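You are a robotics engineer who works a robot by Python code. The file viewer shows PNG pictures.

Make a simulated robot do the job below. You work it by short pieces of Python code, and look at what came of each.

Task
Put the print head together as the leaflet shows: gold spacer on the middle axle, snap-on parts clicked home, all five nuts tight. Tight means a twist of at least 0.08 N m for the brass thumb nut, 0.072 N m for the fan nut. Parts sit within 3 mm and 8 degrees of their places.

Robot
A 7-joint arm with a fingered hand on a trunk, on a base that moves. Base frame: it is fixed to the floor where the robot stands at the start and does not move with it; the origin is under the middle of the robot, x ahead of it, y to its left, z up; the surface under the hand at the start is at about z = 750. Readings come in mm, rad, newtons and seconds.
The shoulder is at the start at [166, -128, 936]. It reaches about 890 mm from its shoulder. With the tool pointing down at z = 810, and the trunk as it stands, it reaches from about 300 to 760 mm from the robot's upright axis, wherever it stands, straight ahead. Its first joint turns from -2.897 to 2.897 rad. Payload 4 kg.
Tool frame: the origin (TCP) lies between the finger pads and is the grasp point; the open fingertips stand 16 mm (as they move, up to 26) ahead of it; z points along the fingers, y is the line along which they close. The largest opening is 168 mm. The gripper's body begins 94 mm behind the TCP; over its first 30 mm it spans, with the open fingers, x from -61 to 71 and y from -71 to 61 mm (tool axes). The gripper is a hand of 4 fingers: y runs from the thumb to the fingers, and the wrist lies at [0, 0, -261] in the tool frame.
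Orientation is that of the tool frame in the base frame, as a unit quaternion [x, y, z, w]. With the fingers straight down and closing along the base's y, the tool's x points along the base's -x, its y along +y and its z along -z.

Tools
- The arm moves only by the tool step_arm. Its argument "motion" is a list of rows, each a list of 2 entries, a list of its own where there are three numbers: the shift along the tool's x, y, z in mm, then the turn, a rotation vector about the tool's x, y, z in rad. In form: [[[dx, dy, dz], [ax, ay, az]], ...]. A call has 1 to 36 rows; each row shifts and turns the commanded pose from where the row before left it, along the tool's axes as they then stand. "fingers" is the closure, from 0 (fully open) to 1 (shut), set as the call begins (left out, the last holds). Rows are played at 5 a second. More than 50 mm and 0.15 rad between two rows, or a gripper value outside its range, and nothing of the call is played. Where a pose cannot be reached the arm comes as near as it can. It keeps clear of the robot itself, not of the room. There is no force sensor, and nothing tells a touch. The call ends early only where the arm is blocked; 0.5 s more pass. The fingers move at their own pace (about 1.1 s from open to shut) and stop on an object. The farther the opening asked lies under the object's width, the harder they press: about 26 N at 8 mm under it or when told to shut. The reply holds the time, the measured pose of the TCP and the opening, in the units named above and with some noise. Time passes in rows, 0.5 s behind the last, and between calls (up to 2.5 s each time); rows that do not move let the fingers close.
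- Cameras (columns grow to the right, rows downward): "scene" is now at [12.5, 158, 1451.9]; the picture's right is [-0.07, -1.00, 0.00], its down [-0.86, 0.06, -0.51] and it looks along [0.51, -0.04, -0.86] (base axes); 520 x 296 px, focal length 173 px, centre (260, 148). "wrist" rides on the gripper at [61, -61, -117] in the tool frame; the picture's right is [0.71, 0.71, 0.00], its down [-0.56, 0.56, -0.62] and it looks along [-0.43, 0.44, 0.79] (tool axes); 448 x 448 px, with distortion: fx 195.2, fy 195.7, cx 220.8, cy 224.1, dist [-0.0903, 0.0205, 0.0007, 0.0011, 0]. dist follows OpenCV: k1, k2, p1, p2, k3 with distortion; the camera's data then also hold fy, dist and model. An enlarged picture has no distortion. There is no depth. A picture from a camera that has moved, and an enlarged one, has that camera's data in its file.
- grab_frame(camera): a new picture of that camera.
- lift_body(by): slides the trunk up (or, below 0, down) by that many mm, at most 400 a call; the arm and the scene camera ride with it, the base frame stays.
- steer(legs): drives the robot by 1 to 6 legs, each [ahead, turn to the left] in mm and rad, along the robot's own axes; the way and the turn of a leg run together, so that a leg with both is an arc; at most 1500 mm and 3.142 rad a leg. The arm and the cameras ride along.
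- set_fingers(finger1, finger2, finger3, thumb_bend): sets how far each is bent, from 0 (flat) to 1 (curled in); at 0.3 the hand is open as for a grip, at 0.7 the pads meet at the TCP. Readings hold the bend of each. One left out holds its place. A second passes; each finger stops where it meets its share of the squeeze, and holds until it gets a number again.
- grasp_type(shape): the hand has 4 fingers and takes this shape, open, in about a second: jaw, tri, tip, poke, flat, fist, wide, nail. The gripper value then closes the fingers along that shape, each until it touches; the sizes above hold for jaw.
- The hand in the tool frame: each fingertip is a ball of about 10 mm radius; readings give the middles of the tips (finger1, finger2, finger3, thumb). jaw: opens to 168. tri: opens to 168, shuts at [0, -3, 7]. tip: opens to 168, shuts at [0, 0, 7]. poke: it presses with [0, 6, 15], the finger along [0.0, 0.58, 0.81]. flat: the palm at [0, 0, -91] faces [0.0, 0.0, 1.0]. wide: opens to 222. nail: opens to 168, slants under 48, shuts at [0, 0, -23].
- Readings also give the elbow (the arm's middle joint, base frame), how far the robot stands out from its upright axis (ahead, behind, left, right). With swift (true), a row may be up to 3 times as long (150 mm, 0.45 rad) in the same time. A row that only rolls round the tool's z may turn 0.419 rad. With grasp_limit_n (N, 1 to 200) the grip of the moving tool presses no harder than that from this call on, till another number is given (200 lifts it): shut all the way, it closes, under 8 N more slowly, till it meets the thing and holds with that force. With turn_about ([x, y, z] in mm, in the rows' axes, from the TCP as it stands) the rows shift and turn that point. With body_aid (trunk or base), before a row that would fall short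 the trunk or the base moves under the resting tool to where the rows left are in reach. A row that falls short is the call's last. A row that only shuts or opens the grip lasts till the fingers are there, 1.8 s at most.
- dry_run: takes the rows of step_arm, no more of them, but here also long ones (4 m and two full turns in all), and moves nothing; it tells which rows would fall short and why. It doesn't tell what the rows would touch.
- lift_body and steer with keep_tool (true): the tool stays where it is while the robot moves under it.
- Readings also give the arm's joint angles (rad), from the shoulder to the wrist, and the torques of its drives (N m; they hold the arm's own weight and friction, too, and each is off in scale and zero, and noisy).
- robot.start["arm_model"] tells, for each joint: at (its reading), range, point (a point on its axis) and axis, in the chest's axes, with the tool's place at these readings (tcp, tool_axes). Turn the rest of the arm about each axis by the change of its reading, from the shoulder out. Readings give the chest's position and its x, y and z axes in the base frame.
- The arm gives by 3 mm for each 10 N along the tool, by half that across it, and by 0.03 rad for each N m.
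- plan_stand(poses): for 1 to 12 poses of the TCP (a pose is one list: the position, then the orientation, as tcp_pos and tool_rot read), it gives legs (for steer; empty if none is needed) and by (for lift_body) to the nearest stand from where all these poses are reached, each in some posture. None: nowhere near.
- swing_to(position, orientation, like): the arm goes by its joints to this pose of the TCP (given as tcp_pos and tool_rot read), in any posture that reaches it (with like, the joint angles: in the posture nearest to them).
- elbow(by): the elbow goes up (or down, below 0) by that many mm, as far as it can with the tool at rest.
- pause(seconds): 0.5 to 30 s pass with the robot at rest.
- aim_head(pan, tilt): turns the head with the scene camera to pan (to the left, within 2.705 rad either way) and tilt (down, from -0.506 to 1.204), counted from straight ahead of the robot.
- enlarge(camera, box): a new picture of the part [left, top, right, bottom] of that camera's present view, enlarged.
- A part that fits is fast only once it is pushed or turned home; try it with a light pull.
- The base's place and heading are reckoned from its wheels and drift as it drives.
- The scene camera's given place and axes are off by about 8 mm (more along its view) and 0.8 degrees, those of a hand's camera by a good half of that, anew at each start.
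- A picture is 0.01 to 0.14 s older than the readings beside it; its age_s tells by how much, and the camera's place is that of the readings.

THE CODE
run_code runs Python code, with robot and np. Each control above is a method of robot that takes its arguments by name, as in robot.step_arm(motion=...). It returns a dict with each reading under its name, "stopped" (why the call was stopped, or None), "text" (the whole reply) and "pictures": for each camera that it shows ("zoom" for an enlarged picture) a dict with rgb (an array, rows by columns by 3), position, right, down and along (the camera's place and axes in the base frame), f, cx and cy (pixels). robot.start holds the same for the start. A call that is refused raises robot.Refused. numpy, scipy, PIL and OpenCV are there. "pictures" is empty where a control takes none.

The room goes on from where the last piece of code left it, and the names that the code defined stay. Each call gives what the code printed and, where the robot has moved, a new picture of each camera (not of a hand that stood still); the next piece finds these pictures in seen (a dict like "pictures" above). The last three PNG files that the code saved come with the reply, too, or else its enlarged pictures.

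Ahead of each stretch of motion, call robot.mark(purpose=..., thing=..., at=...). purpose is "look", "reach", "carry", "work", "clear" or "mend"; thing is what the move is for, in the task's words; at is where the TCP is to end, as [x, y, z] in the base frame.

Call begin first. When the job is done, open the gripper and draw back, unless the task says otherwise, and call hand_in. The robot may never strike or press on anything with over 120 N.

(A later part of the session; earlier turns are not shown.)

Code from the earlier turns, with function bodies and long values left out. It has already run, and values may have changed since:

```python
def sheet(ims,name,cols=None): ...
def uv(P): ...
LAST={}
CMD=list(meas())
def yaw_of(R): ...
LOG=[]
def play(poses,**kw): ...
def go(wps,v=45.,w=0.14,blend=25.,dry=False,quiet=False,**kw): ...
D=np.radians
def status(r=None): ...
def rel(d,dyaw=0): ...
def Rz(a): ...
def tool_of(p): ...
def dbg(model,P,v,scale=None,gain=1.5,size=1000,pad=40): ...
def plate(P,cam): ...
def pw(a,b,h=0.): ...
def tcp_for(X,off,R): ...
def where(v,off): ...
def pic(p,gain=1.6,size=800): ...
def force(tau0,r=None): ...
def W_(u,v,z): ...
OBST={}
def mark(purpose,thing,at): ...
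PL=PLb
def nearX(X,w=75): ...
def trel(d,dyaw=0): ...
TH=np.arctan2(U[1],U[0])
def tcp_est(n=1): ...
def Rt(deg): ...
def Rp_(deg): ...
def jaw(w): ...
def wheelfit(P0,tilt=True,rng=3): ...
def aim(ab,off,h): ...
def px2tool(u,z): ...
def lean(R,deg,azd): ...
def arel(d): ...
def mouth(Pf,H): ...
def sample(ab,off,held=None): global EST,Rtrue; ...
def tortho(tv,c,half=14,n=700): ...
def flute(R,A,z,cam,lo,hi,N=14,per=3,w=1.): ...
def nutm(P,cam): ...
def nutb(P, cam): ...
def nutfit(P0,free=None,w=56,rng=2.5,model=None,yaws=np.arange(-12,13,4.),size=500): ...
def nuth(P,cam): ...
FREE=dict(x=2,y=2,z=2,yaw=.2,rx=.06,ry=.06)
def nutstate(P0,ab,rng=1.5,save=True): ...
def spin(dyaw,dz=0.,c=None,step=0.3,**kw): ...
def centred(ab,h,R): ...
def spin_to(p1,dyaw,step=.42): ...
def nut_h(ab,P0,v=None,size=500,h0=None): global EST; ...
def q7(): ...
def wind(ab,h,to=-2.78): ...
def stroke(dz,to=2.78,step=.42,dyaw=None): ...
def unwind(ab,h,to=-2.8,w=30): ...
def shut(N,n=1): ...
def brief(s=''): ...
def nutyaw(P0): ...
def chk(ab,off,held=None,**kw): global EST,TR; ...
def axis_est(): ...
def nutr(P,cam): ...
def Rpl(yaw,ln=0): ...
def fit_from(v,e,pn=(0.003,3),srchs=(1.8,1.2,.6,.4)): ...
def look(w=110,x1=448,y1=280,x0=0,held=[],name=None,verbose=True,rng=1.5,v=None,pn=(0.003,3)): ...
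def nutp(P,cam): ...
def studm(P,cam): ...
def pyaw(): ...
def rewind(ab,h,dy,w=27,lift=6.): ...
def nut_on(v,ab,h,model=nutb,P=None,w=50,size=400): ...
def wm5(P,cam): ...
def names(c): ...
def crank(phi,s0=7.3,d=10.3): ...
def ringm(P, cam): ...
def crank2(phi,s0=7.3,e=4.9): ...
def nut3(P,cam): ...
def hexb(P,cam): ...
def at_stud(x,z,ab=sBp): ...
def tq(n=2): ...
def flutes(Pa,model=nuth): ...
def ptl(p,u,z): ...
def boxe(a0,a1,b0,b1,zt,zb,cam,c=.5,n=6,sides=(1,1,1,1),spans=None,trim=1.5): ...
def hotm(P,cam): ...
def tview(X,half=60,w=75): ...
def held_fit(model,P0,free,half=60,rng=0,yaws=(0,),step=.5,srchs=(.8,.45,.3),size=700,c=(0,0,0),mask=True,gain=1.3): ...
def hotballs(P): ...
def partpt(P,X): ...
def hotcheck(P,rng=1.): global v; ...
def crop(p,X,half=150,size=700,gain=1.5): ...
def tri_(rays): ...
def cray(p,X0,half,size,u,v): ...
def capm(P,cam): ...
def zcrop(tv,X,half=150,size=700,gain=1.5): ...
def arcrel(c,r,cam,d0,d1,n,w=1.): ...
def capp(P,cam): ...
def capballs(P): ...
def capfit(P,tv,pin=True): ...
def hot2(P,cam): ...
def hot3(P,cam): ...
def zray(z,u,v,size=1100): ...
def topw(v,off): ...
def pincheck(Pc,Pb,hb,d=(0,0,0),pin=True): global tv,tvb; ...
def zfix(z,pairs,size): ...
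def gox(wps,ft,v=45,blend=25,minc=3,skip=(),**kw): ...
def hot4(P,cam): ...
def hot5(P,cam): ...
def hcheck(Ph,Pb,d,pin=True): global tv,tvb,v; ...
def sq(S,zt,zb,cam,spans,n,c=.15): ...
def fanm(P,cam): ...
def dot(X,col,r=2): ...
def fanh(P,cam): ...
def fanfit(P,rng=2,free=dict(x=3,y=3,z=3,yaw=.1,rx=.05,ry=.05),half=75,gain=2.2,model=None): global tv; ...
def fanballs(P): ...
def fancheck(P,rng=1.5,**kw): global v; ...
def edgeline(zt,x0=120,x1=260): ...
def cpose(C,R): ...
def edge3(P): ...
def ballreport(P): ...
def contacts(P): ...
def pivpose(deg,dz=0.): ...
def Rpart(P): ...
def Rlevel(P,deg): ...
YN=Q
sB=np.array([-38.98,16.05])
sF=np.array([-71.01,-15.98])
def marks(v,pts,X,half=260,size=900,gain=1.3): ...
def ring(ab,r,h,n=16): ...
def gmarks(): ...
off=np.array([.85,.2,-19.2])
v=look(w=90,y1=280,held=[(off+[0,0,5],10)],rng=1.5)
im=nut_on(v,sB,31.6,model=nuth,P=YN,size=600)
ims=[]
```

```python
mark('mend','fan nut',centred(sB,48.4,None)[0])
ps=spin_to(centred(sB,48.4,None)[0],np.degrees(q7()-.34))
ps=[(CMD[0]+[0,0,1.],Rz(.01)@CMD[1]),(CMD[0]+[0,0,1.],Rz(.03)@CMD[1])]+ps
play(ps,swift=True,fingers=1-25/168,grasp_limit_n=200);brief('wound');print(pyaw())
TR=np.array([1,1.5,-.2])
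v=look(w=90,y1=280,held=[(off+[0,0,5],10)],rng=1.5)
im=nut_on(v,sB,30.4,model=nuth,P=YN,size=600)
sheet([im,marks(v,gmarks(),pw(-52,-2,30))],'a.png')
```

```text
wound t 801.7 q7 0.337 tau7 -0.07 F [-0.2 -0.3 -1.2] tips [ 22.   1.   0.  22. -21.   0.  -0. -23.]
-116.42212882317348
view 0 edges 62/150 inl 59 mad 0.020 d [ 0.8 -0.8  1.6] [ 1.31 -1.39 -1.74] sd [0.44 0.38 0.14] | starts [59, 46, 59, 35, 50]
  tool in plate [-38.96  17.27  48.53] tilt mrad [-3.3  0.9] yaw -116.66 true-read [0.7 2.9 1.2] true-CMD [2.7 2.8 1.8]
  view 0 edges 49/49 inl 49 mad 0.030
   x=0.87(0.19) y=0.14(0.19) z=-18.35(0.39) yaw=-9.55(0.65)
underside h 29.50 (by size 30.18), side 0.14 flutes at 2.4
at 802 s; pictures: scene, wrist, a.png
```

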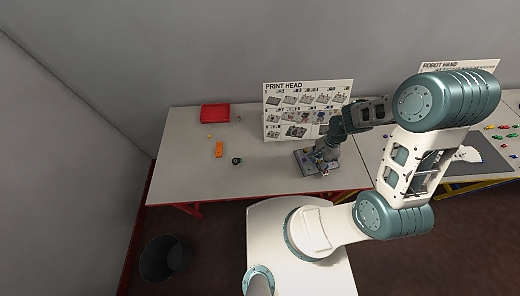

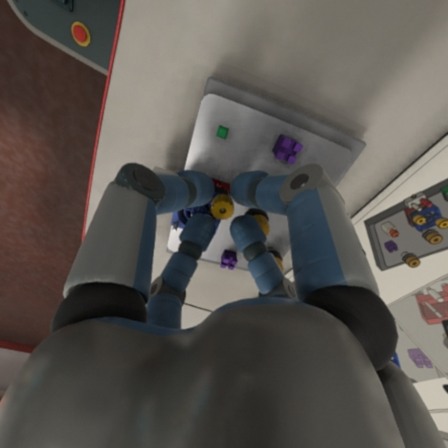

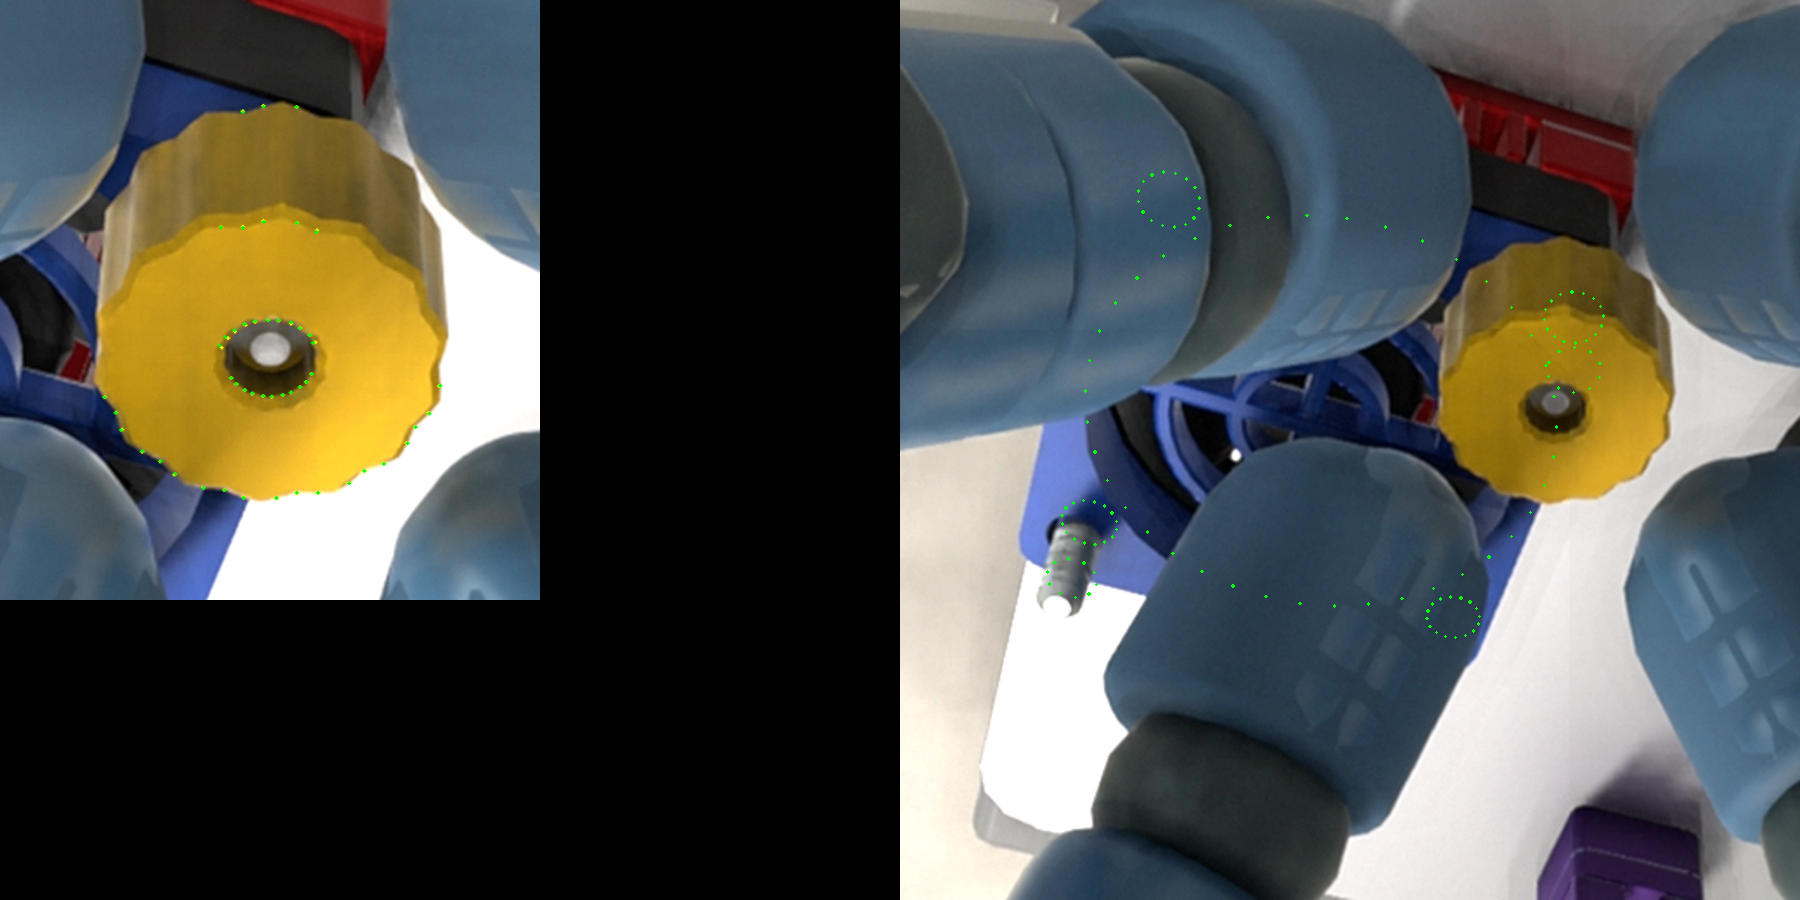

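```python
Pa=dict(YN,x=.87,y=.14,z=-18.35,yaw=D(-9.55),rx=0,ry=0)
mark('work','fan nut',CMD[0])
shut(8);brief('shut8');ims=[pic(nearX([1,0,-9],36),1.4,500)]
stroke(0,dyaw=-25,step=.15);brief('twist');ims.append(pic(nearX([1,0,-9],36),1.4,500))
Pb,im=flutes(Pa);ims.append(im)
sheet(ims,'a.png',3)
```

```text
shut8 t 802.6 q7 0.344 tau7 -0.12 F [ 1.5 -2.3 -4.1] tips [ 16.  -0.  -0.  18. -18.   0.  -1. -15.]
twist t 804.2 q7 0.771 tau7 0.02 F [-0.9 -3.  -2.4] tips [ 13.   1.  -0.  14. -14.   0.   0. -13.]
  view 0 edges 28/51 inl 26 mad 0.024
   x=1.36(0.34) y=-0.40(0.34) z=-18.03(0.71) yaw=-13.90(1.80)
flutes 24.6 in hand -13.9
at 804 s; pictures: scene, wrist, a.png
```

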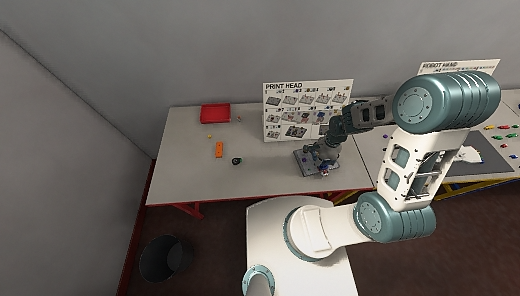

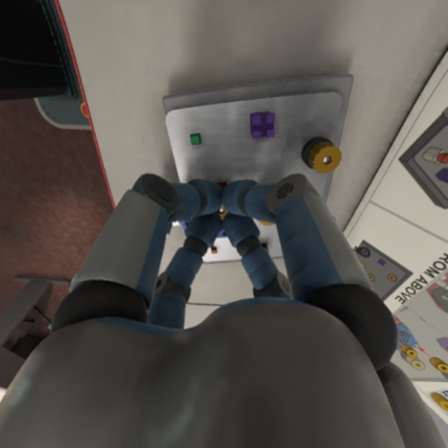

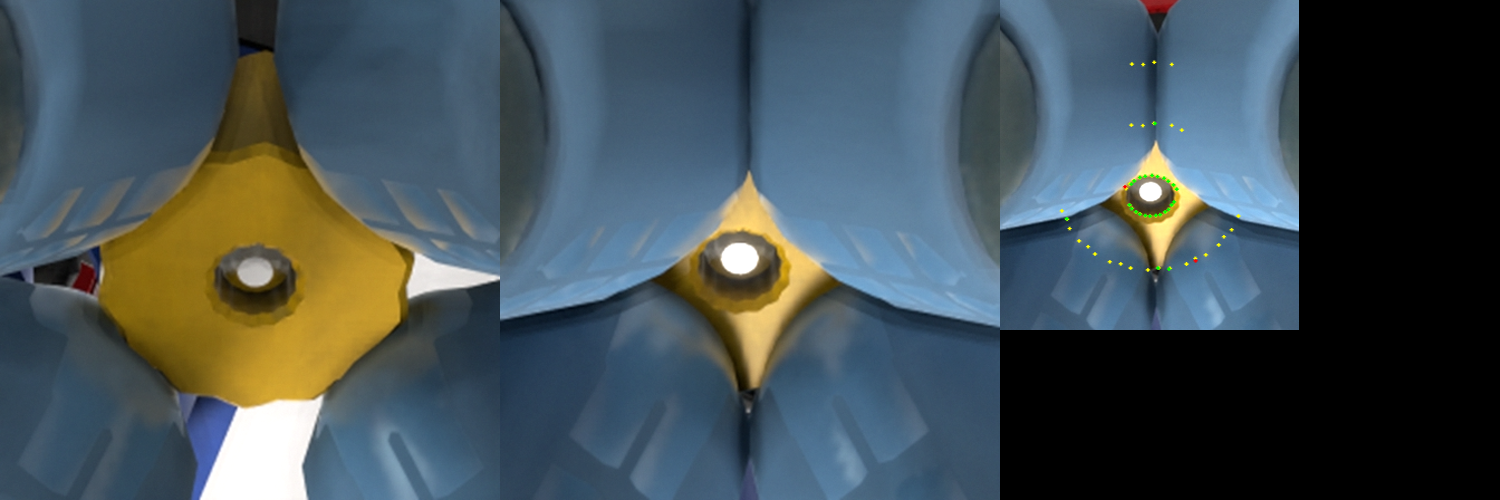

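```python
tq(3);print(LAST['fingertips'],LAST['bend'])
T7=np.array([(l[0],l[4][6],l[5][6]) for l in LOG[-40:]]);print(T7[T7[:,0]>746].round(2).tolist())
pic(nearX([1,0,-9],30),1.4,700).save('a.png')
```

```text
tau7 [0.02, -0.01, 0.06, 0.03] 0.025
[[13.4, 0.8, 5.5], [-0.4, 14.4, 5.6], [-13.9, 0.2, 6.2], [0.0, -12.9, 5.5]] [0.69, 0.68, 0.68, 0.68]
[[747.4, 1.4, -0.03], [750.5, -0.67, 0.01], [751.6, -0.66, 0.03], [752.9, -0.66, -0.02], [754.2, -0.66, -0.06], [757.1, -2.69, 0.0], [758.4, -2.69, -0.1], [760.7, -2.69, -0.03], [761.6, -2.7, -0.06], [765.0, 2.8, -0.05], [768.7, -2.8, -0.02], [769.8, -2.8, -0.04], [773.3, 2.8, -0.06], [776.9, -2.8, -0.04], [778.3, -2.8, -0.05], [781.7, 2.8, -0.08], [785.4, -2.81, 0.02], [786.6, -2.81, -0.07], [790.0, 2.8, -0.06], [793.8, -2.8, -0.05], [794.9, -2.8, -0.07], [796.5, -0.97, -0.04], [798.0, 0.87, -0.01], [799.6, 2.7, -0.03], [801.7, 0.34, -0.07], [802.6, 0.34, -0.12], [804.2, 0.77, 0.02]]
at 806 s; pictures: scene, wrist, a.png
```

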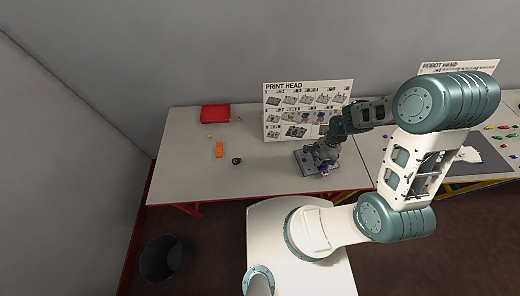

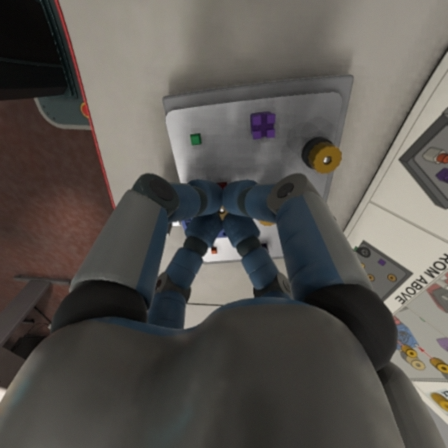

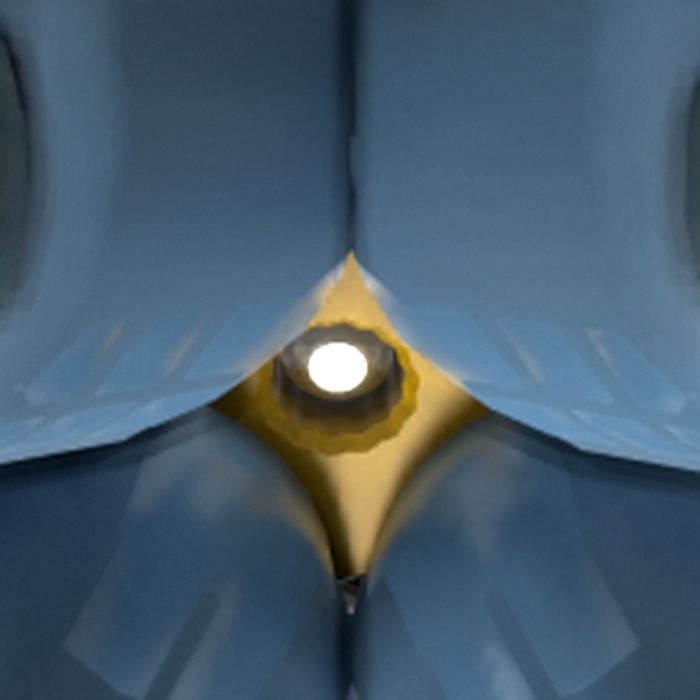

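```python
def holeview(size=500): return pic(nearX([1,0,-7.5],14),1.5,size)
ims=[holeview()]
mark('work','fan nut',CMD[0]);stroke(0,dyaw=-12,step=.1);brief('twist');tq(3);print(LAST['fingertips']);ims.append(holeview())
Pb,im=flutes(Pb);ims.append(im)
sheet(ims,'a.png',3)
```

```text
twist t 807.0 q7 0.972 tau7 0.03 F [-2.1 -3.  -3.5] tips [ 13.   1.  -0.  14. -14.   0.   0. -13.]
tau7 [0.03, 0.03, 0.03, 0.03] 0.03
[[13.4, 0.8, 5.5], [-0.4, 14.4, 5.6], [-13.9, 0.2, 6.2], [0.0, -12.9, 5.5]]
  view 0 edges 27/50 inl 27 mad 0.027
   x=1.46(0.36) y=-0.24(0.36) z=-18.37(0.74) yaw=-7.23(1.38)
flutes 19.6 in hand -7.2
at 809 s; pictures: scene, wrist, a.png
```

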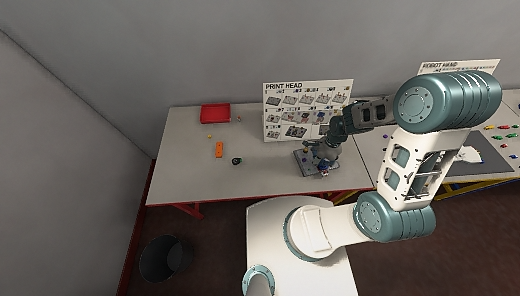

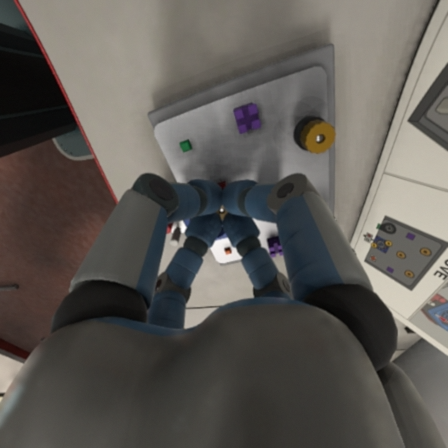

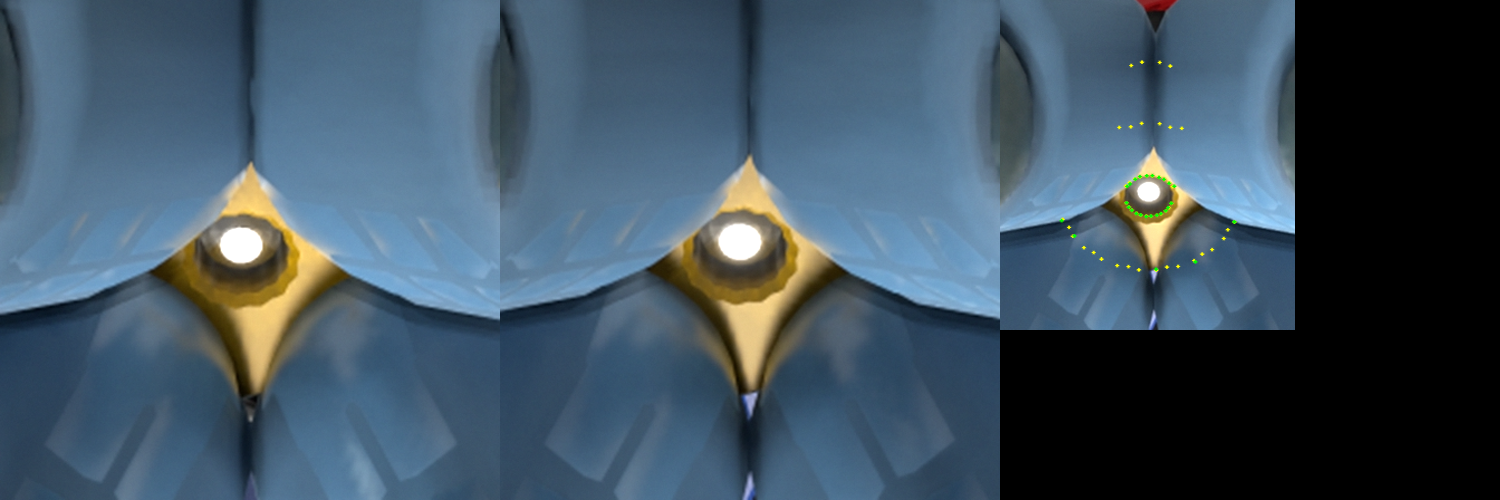

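```python
p0,R0_=CMD[0].copy(),CMD[1].copy()
seq=[(-1,-1),(-2,-3),(-2.3,-6),(-2.3,-10),(-2.3,-15),(-2.3,-20),(-2.3,-25),(-2.3,-29),(-2.3,-32)]
mark('work','fan nut',p0+[0,0,-2.3])
play([(p0+[0,0,z],Rz(D(a))@R0_) for z,a in seq],fingers=1.0,grasp_limit_n=13);brief('twist');tq(3);print(LAST['fingertips']);ims=[holeview()]
Pb,im=flutes(Pb);ims.append(im)
sheet(ims,'a.png',2)
```

```text
twist t 810.9 q7 1.538 tau7 0.08 F [  0.8   0.1 -23.8] tips [ 8. -0.  1. 10. -9.  0. -0. -9.]
tau7 [0.08, 0.08, 0.03, 0.05] 0.06
[[8.2, -0.2, 3.7], [1.0, 10.1, 3.8], [-10.6, -0.2, 4.4], [-0.4, -8.7, 4.3]]
  view 0 edges 16/51 inl 15 mad 0.070
   x=1.86(0.47) y=-1.23(0.43) z=-18.69(0.86) yaw=-18.47(1.67)
flutes 1.6 in hand -18.5
at 812 s; pictures: scene, wrist, a.png
```

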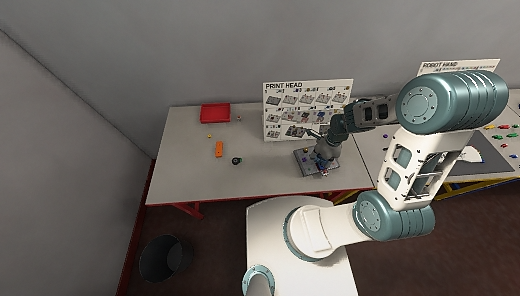

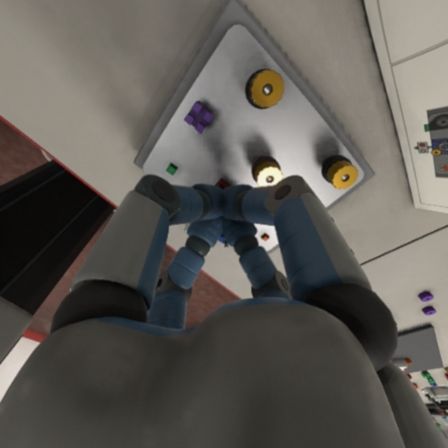

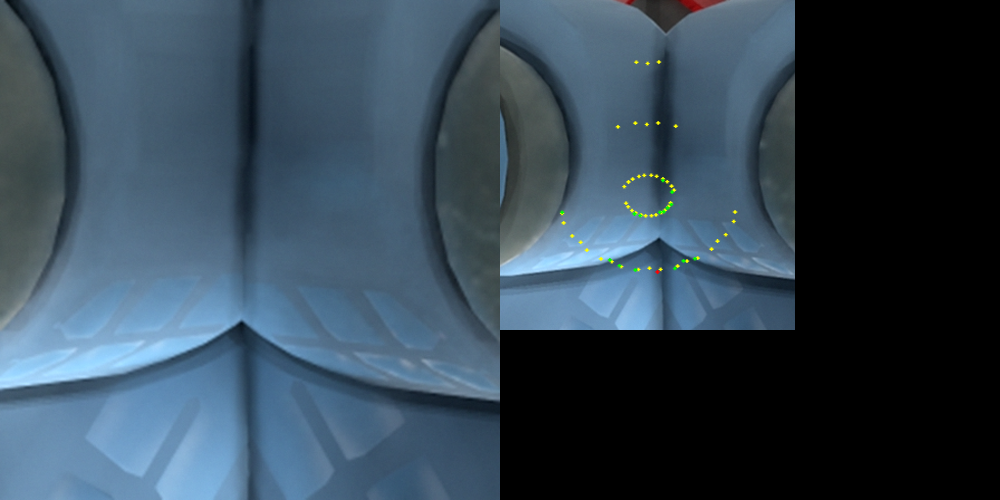

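```python
p0,R0_=CMD[0].copy(),CMD[1].copy()
seq=[(-1,-1),(-2,-3),(-2.5,-6),(-2.5,-10),(-2.5,-14),(-2.5,-18),(-2.5,-21)]
mark('work','fan nut',p0+[0,0,-2.5])
play([(p0+[0,0,z],Rz(D(a))@R0_) for z,a in seq]);brief('twist');tq(3);print(LAST['fingertips']);status()
TR=np.array([1.2,2,-.2]);v=look(w=90,y1=280,held=[(off+[0,0,5],10)],rng=1.5)
```

```text
twist t 814.2 q7 1.902 tau7 0.16 F [  1.1  -0.  -33.7] tips [  8.  -0.   1.  10. -11.  -0.  -0.  -9.]
tau7 [0.16, 0.06, 0.09, 0.06] 0.092
[[8.2, -0.2, 3.7], [1.0, 10.1, 3.8], [-10.6, -0.2, 4.4], [-0.4, -8.7, 4.3]]
t 815.7 tcp [ 461.4 -125.5  826.3] err [ 3.3  0.3 10.5] roterr mrad [ 0. -8.  1.] yaw 156.8 w 10.5
   q [1.443, -1.508, 0.37, 2.346, -0.003, 0.419, 1.901] tau [0.15, -0.4, -0.98, 1.31, -0.04, -0.25, 0.06] cz 1103.5 tips [1.0, 10.1, 3.8] [-0.4, -8.7, 4.3]
view 0 edges 61/150 inl 61 mad 0.009 d [ 0.8 -0.8  0.4] [-1.12 -0.75 -1.18] sd [0.57 0.47 0.24] | starts [61, 31, 61, 31, 61]
  tool in plate [-37.22  15.91  54.41] tilt mrad [9.9 1.5] yaw 153.50 true-read [1.2 1.3 2. ] true-CMD [ 4.5  1.6 12.5]
at 816 s; pictures: scene, wrist, 4270_zoom.png, 4271_zoom.png, 4272_zoom.png
```

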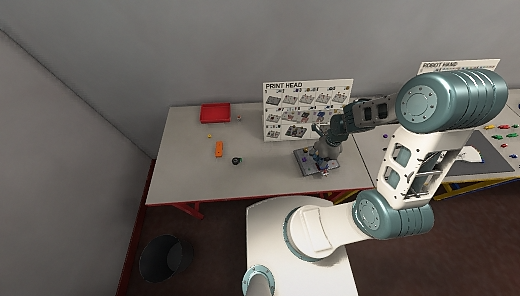

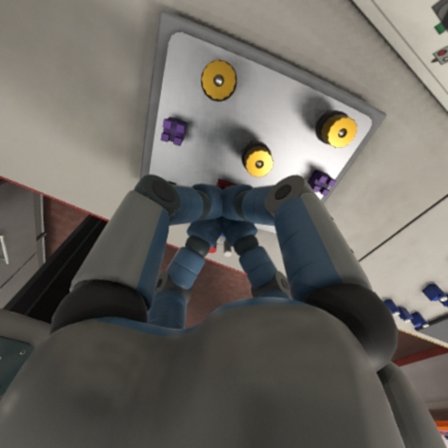

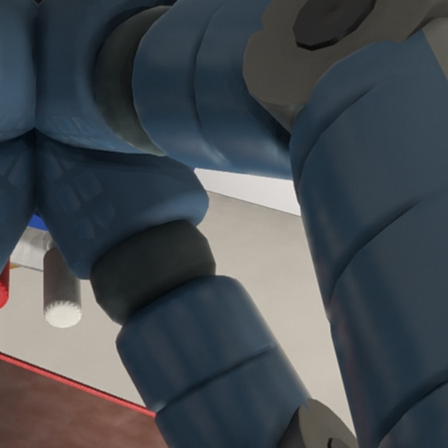

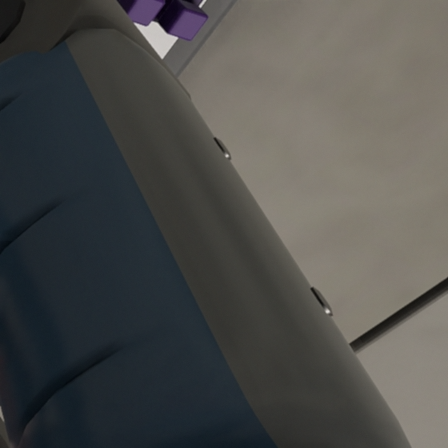

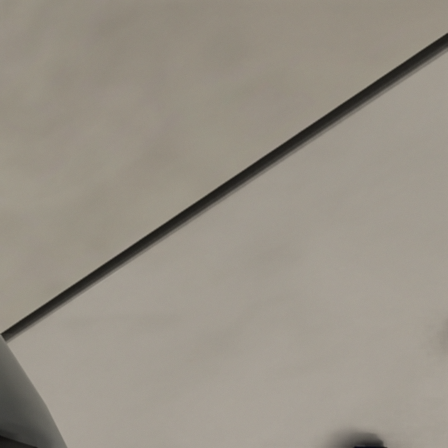

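```python
p0=CMD[0].copy();mark('clear','fan nut',p0+[0,0,32])
play([(p0+[0,0,z],CMD[1].copy()) for z in (5,11,16)])
play([(p0+[0,0,z],CMD[1].copy()) for z in (21,27,32)],fingers=1-31/168,grasp_limit_n=200);status()
v=look(w=90,y1=280,held=[],rng=1.5)
im=nut_on(v,sB,30.2,model=nutb,P=YN,size=600)
sheet([im,marks(v,gmarks(),pw(-52,-2,30))],'a.png')
print(uv(np.array([745.8,378.2,0])))
```

```text
t 817.7 tcp [ 461.1 -125.9  849.3] err [ 3.  -0.1  1.5] roterr mrad [ 3. -5. -2.] yaw 156.7 w 30.6
   q [1.438, -1.504, 0.288, 2.353, -0.003, 0.497, 1.904] tau [-0.11, -0.01, -9.13, -3.46, -0.12, -0.1, -0.09] cz 1102.1 tips [0.2, 24.2, 6.9] [0.2, -25.3, 7.1]
view 0 edges 61/150 inl 60 mad 0.007 d [-0.3 -1.1 -0.3] [-0.83 -1.06 -1.17] sd [0.56 0.51 0.22] | starts [59, 29, 42, 32, 60]
  tool in plate [-38.53  15.98  75.83] tilt mrad [4.4 4.3] yaw 153.47 true-read [0.2 1.7 0.4] true-CMD [3.2 1.6 1.9]
  view 0 edges 68/68 inl 68 mad 0.022
   x=0.21(0.12) y=-0.11(0.12) z=-44.71(0.32) yaw=-5.19(0.46)
underside h 30.11 (by size 31.12), side 0.11 flutes at 19.7
[686.26  477.863   0.   ]
at 818 s; pictures: scene, wrist, a.png
```

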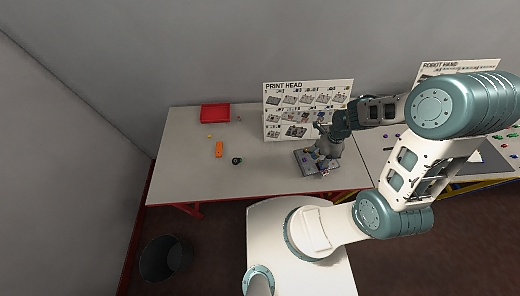

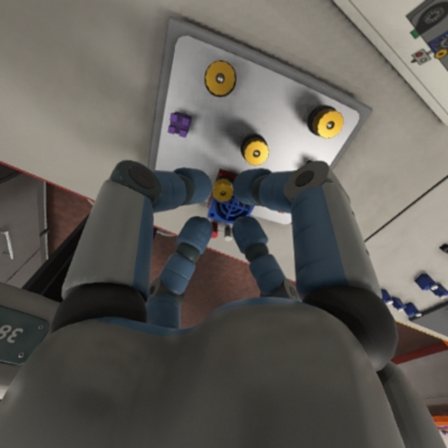

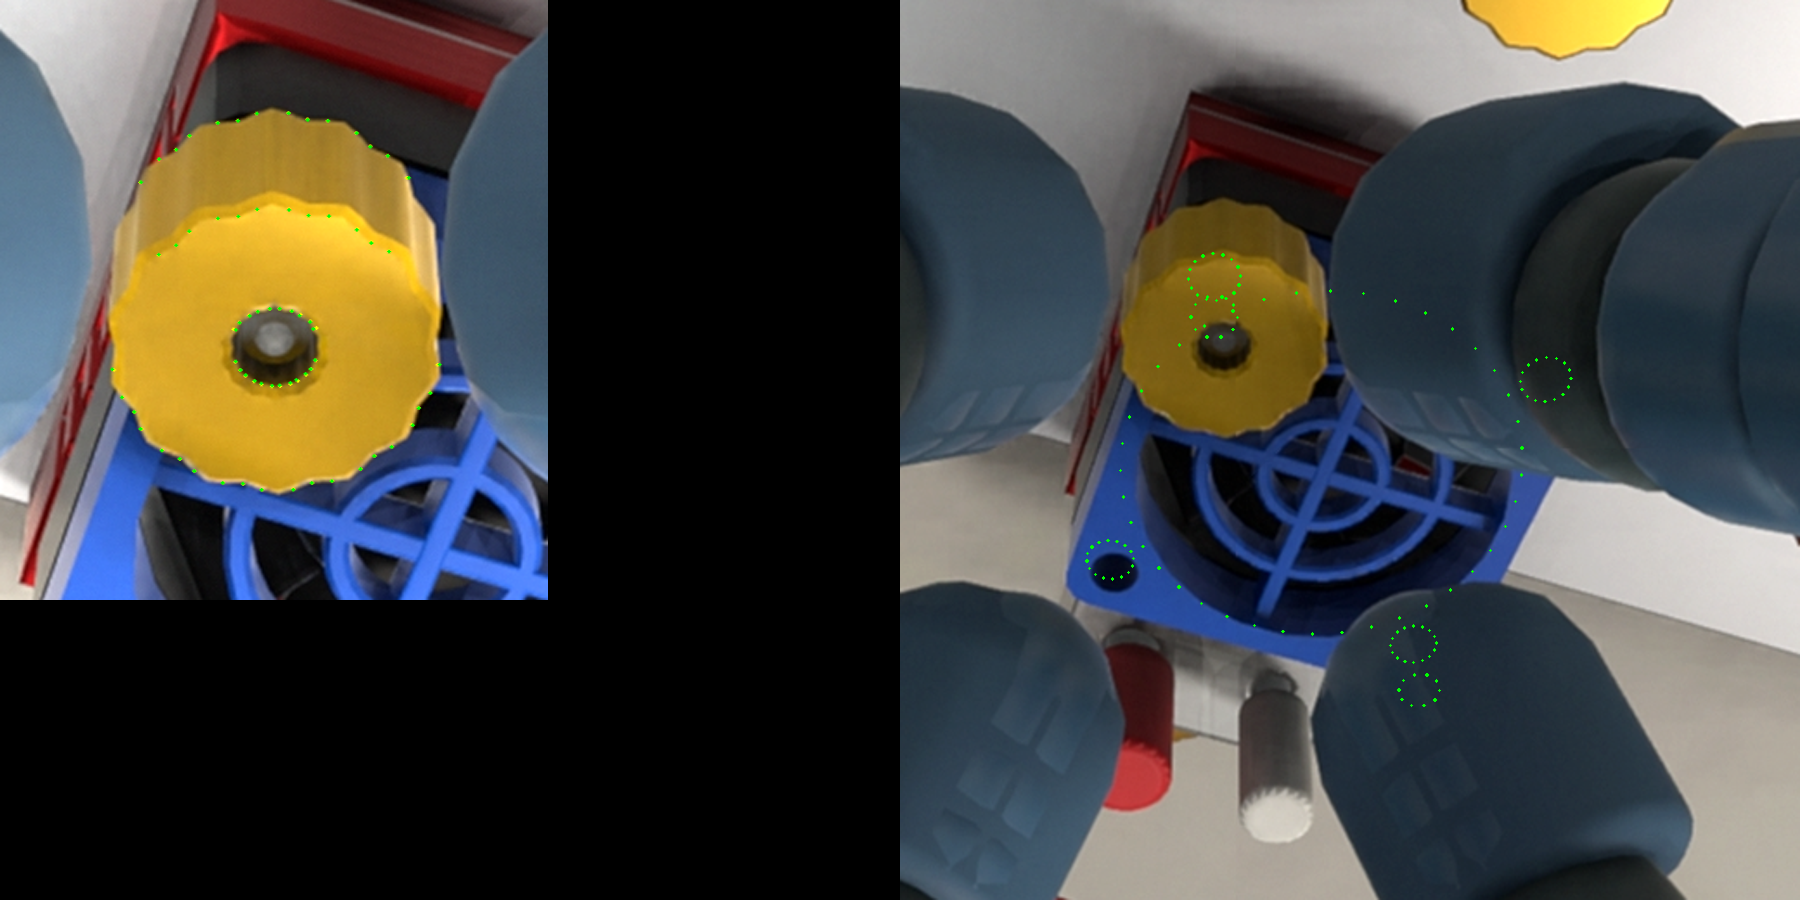

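```python
OBST['sB']=(*pw(*sB,0)[:2],9,815.2);OBST['ynut1']=(745.8,378.2,9,761)
Xn=np.array([745.8-1.5,378.2-1.5,789.])
y0=np.degrees(yaw_of(CMD[1])-TH);print(y0)
wps=[(W_(500,60,866),Rt(200)),(W_(590,290,856),Rt(270)),(Xn+[-12,-22,32],Rt(312)),(Xn,Rt(315))]
mark('reach','fan nut',Xn)
r=gox(wps,jaw(32),v=48,w=.149,blend=25)
if r:
    Pn,im=nutfit(dict(YN,x=0,y=0,z=-39,yaw=0),rng=5.,w=60,size=600);im.save('a.png');print(tcp_est())
```

```text
164.74423063529903
clear {'ik': (-0.0, 57), 'arm-leaf': (196.2, 38), 'hand-leaf': (85.1, 31), 'wall': (210.0, 57), 'table': (19.5, 57)} q [ 0.01 -0.86  1.21  0.88 -0.    1.05  0.07]
t 822.2 tcp [747.2 376.6 791.8] err [ 2.9 -0.1  2.8] roterr mrad [ 3.  1. -5.] yaw -53.2 w 31.2
   q [0.026, -0.876, 1.232, 0.85, -0.005, 1.058, 0.073] tau [-0.06, -0.83, -18.87, -5.12, 0.03, -0.1, 0.0] cz 1107.6 tips [0.2, 24.2, 6.9] [0.2, -25.3, 7.1]
  view 0 edges 57/70 inl 46 mad 0.095
   x=-0.51(0.19) y=-2.22(0.20) z=-39.31(0.51) yaw=2.34(1.09)
[747.207 376.467 791.531]
at 822 s; pictures: scene, wrist, a.png
```

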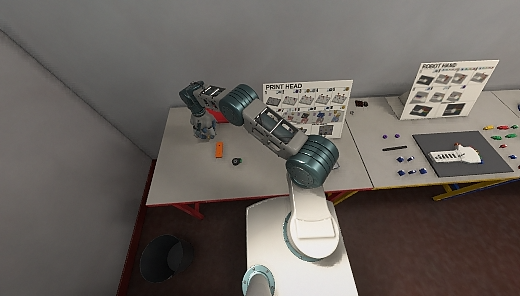

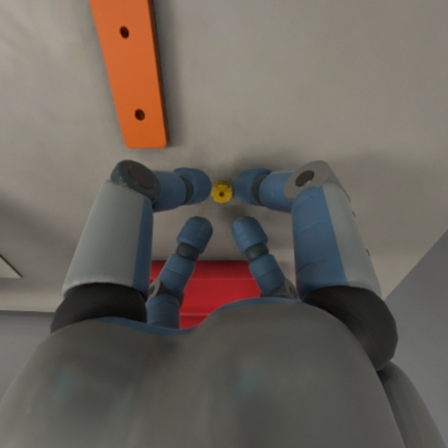

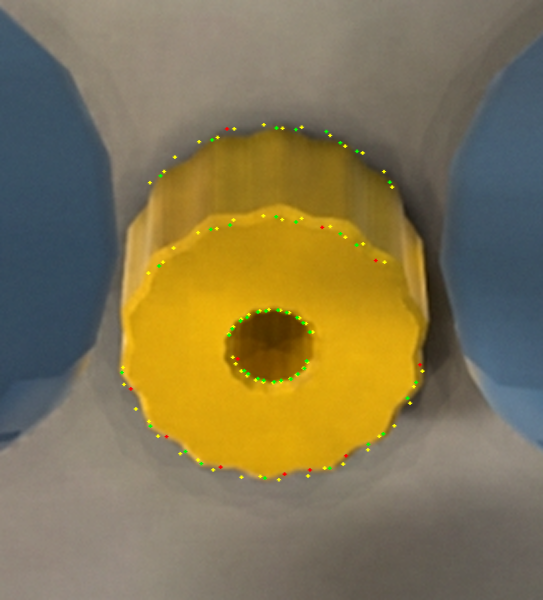

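```python
Pn,im=nutfit(dict(YN,x=.5,y=-1.2,z=-42,yaw=0),rng=1.5,w=60,size=600,yaws=np.arange(-12,13,3.));im.save('a.png')
```

```text
view 0 edges 67/69 inl 67 mad 0.034
   x=1.02(0.13) y=-0.54(0.13) z=-43.27(0.34) yaw=-8.71(0.51)
at 822 s; pictures: a.png
```

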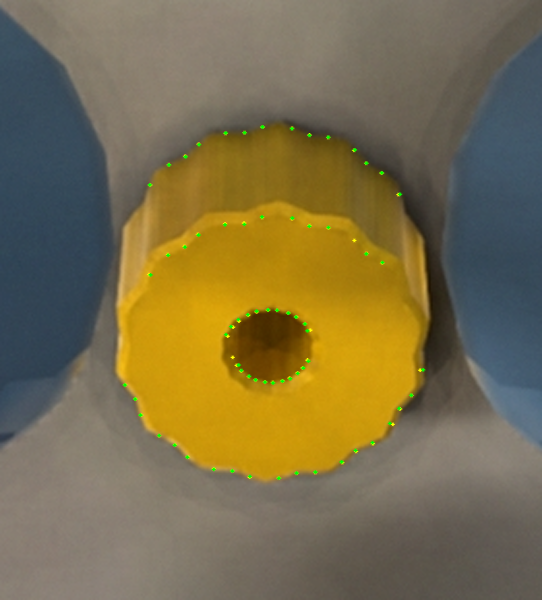

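```python
tau0=np.array(LAST['joint torques'])
t=trel([Pn['x']-.9,Pn['y']-.1,Pn['z']+19.6]);print(t[0])
mark('reach','fan nut',t[0]);go([t],v=7)
Pn0,im=nutfit(dict(Pn,x=.9,y=.1,z=-19.2),model=nuth,yaws=(0,),rng=1.8);im.save('a.png');print(tcp_est(),LAST['fingertips'],force(tau0))
```

```text
[743.86  376.213 765.333]
t 823.8 tcp [747.2 375.5 768.2] err [ 3.3 -0.7  2.9] roterr mrad [2. 4. 2.] yaw -52.9 w 31.2
   q [0.009, -0.855, 1.281, 0.841, -0.005, 1.018, 0.059] tau [0.68, -0.54, -19.46, -5.19, -0.1, -0.11, -0.03] cz 1107.6 tips [0.2, 24.2, 6.9] [0.2, -25.3, 7.1]
  view 0 edges 49/50 inl 49 mad 0.037
   x=-0.51(0.20) y=-0.37(0.20) z=-19.19(0.42) yaw=-9.00(0.70)
[747.319 375.774 767.998] [[24.9, -0.3, 6.1], [0.2, 24.2, 6.9], [-24.7, -0.2, 6.8], [0.2, -25.3, 7.1]] [ 0.015 -0.152  0.95 ]
at 824 s; pictures: scene, wrist, a.png
```

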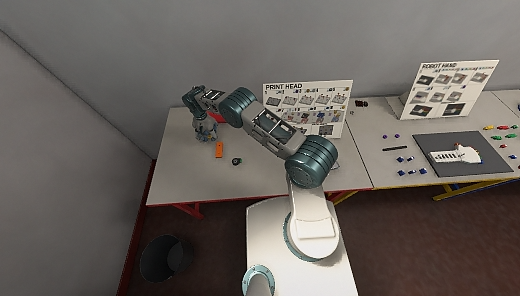

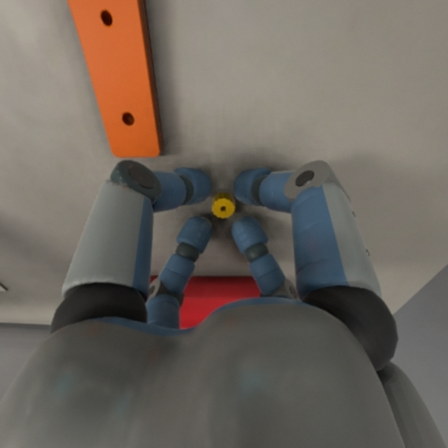

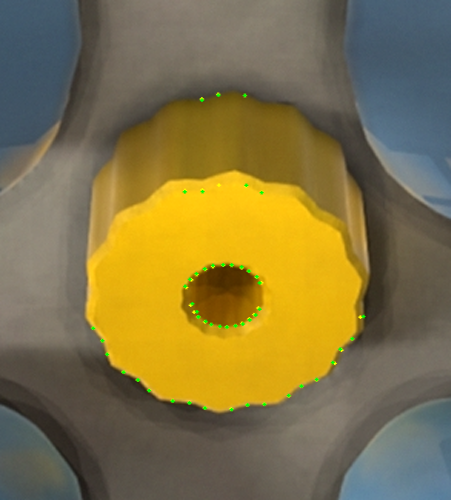

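```python
t=trel([-1.0,-.3,-.5]);status(play([t]*4,fingers=1.0,grasp_limit_n=3));print(LAST['fingertips'])
t=rel(np.array([0,0,10]));mark('carry','fan nut',t[0]);go([t],v=4);print(LAST['fingertips'])
Pn,im=nutfit(dict(Pn0,x=.7,y=0),model=nuth,rng=2,size=600,free=FREE);im.save('a.png')
```

```text
t 825.0 tcp [746.9 377.1 768.6] err [3.9 0.3 3.8] roterr mrad [3. 1. 2.] yaw -52.9 w 10.5
   q [0.009, -0.857, 1.281, 0.841, -0.003, 1.018, 0.063] tau [0.11, -0.7, -18.12, -4.54, -0.12, 0.08, -0.03] cz 1107.6 tips [0.2, 15.9, 8.1] [0.0, -16.6, 6.7]
[[16.0, 0.1, 6.4], [0.2, 15.9, 8.1], [-16.0, 0.5, 6.8], [0.0, -16.6, 6.7]]
t 826.3 tcp [746.  377.2 777.8] err [3.  0.4 3. ] roterr mrad [3. 1. 2.] yaw -52.9 w 11.3
   q [0.031, -0.883, 1.271, 0.822, -0.005, 1.047, 0.066] tau [0.32, -0.64, -18.96, -5.2, -0.06, 0.02, -0.08] cz 1107.4 tips [0.2, 15.9, 8.1] [0.0, -16.6, 6.7]
[[16.0, 0.1, 6.4], [0.2, 15.9, 8.1], [-16.0, 0.5, 6.8], [0.0, -16.6, 6.7]]
  view 0 edges 38/49 inl 37 mad 0.036
   x=0.48(0.31) y=-0.32(0.28) z=-19.62(0.52) yaw=-9.89(1.21) rx=1.45(0.80) ry=1.14(0.97)
at 826 s; pictures: scene, wrist, a.png
```

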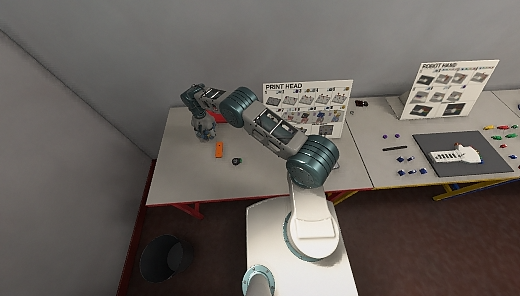

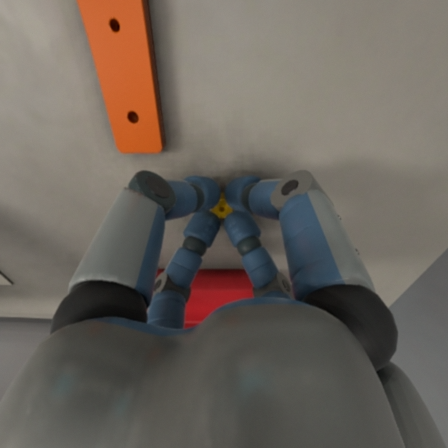

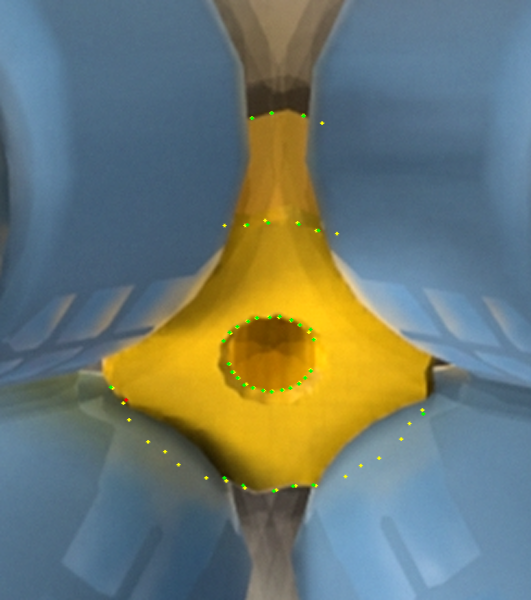

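```python
OBST.pop('ynut1',None)
off=np.array([.5,-.3,-19.6]);R=Rp_(57);EST=np.array([2.5,1.25,1.5])
pg=tcp_for(pw(*sF,43.8),off,R)-EST
wps=[(np.array([715,300,786.]),Rt(322)),(np.array([630,170,788.]),Rt(350)),(np.array([500,10,792.]),Rt(395))]
mark('carry','fan nut',pg)
r=gox(wps,LAST['fingertips'],v=40,w=.149,blend=40,minc=3)
if r:
    Pn1,im=nutfit(Pn,model=nuth,rng=1,yaws=(0,),size=600,free=FREE);im.save('a.png');print(LAST['fingertips'])
```

```text
clear {'ik': (-0.0, 38), 'arm-leaf': (145.1, 18), 'hand-leaf': (49.8, 23), 'wall': (213.0, 0), 'table': (5.0, 0), 'holder': (8.9, 6)} q [ 1.26 -1.77  0.58  2.2  -0.    0.36 -1.67]
t 829.3 tcp [502.    9.6 794. ] err [ 2.  -0.4  2. ] roterr mrad [ 3. -3. -2.] yaw 26.9 w 11.2
   q [1.239, -1.754, 0.567, 2.208, -0.003, 0.363, -1.665] tau [-0.27, -0.78, -11.55, -2.61, 0.06, -0.01, 0.01] cz 1107.1 tips [0.2, 15.9, 8.1] [0.0, -16.6, 6.7]
  view 0 edges 38/49 inl 36 mad 0.044
   x=0.90(0.31) y=-0.25(0.29) z=-20.16(0.52) yaw=-12.32(1.10) rx=0.28(0.77) ry=0.73(1.04)
[[15.5, -0.6, 6.1], [0.2, 15.9, 8.1], [-16.0, 0.5, 6.8], [0.0, -16.6, 6.7]]
at 829 s; pictures: scene, wrist, a.png
```

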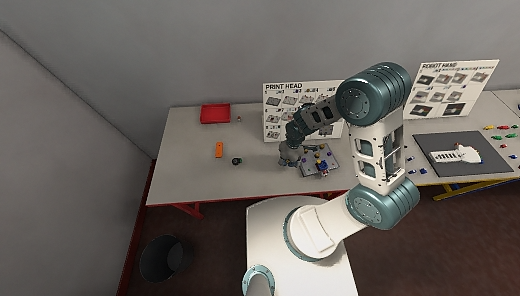

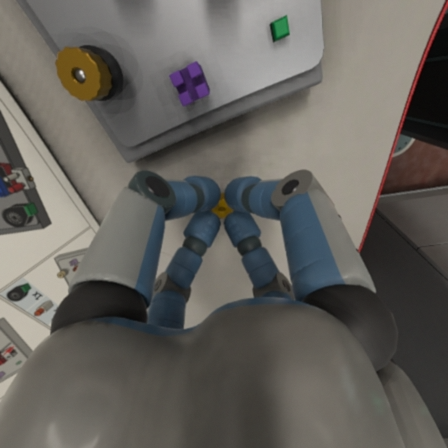

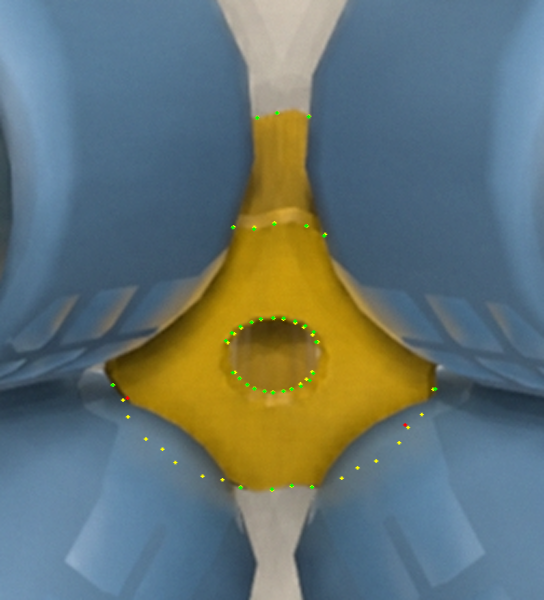

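```python
off=np.array([.65,-.28,-19.85])
pg=tcp_for(pw(*sF,43.6),off,R)-EST
wps=[(np.array([480,-22,828.]),Rt(405)),(np.array([440,-95,843.]),Rt(420)),(pg+[0,8,3],R),(pg,R)]
r=gox(wps,LAST['fingertips'],v=30,w=.149,blend=15,minc=1)
if r:
    Pn1,im=nutfit(Pn1,model=nuth,rng=1,yaws=(0,),size=600,free=FREE);print(LAST['fingertips'])
    TR=np.array([-.1,.6,-.2]);v=look(w=90,y1=280,held=[(off+[0,0,5],13)],rng=1.5);print(where(v,off)-[*sF,0]);ES=[tool_of(v)[0]-CMD[0]]
    sheet([im,marks(v,gmarks(),pw(-60,-8,30))],'a.png');dbg(plate,PL,v,size=800).save('b.png')
```

```text
clear {'ik': (-0.0, 18), 'arm-leaf': (230.1, 0), 'hand-leaf': (125.6, 0), 'wall': (401.1, 0), 'table': (25.0, 0), 'sB': (7.3, 13), 'sF': (6.8, 18), 'therm': (7.4, 18)} q [ 1.58 -1.51  0.34  2.37 -0.    0.43 -2.83]
t 831.6 tcp [ 428.8 -160.2  836.9] err [ 1.2 -0.6  1. ] roterr mrad [ 3.  2. -2.] yaw 60.1 w 11.5
   q [1.574, -1.506, 0.323, 2.367, -0.005, 0.454, -2.827] tau [-0.35, -0.7, -9.71, -3.17, 0.06, -0.2, 0.01] cz 1103.4 tips [0.5, 15.9, 7.1] [0.0, -16.6, 6.7]
  view 0 edges 39/50 inl 39 mad 0.036
   x=0.67(0.33) y=-0.16(0.30) z=-20.10(0.55) yaw=-12.32(0.99) rx=0.24(0.79) ry=1.96(1.00)
[[15.5, -0.6, 6.1], [0.5, 15.9, 7.1], [-16.0, 0.5, 6.8], [0.0, -16.6, 6.7]]
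view 0 edges 66/150 inl 61 mad 0.030 d [-0.9  0.8  0.1] [-0.67  1.67 -0.02] sd [0.41 0.44 0.33] | starts [60, 61, 50, 43, 44]
  tool in plate [-73.19 -16.38  64.75] tilt mrad [-1.4  4.1] yaw 56.89 true-read [-0.3  1.7  1.8] true-CMD [0.9 1.2 2.8]
[-1.618  0.072 44.896]
at 832 s; pictures: scene, wrist, a.png, b.png
```

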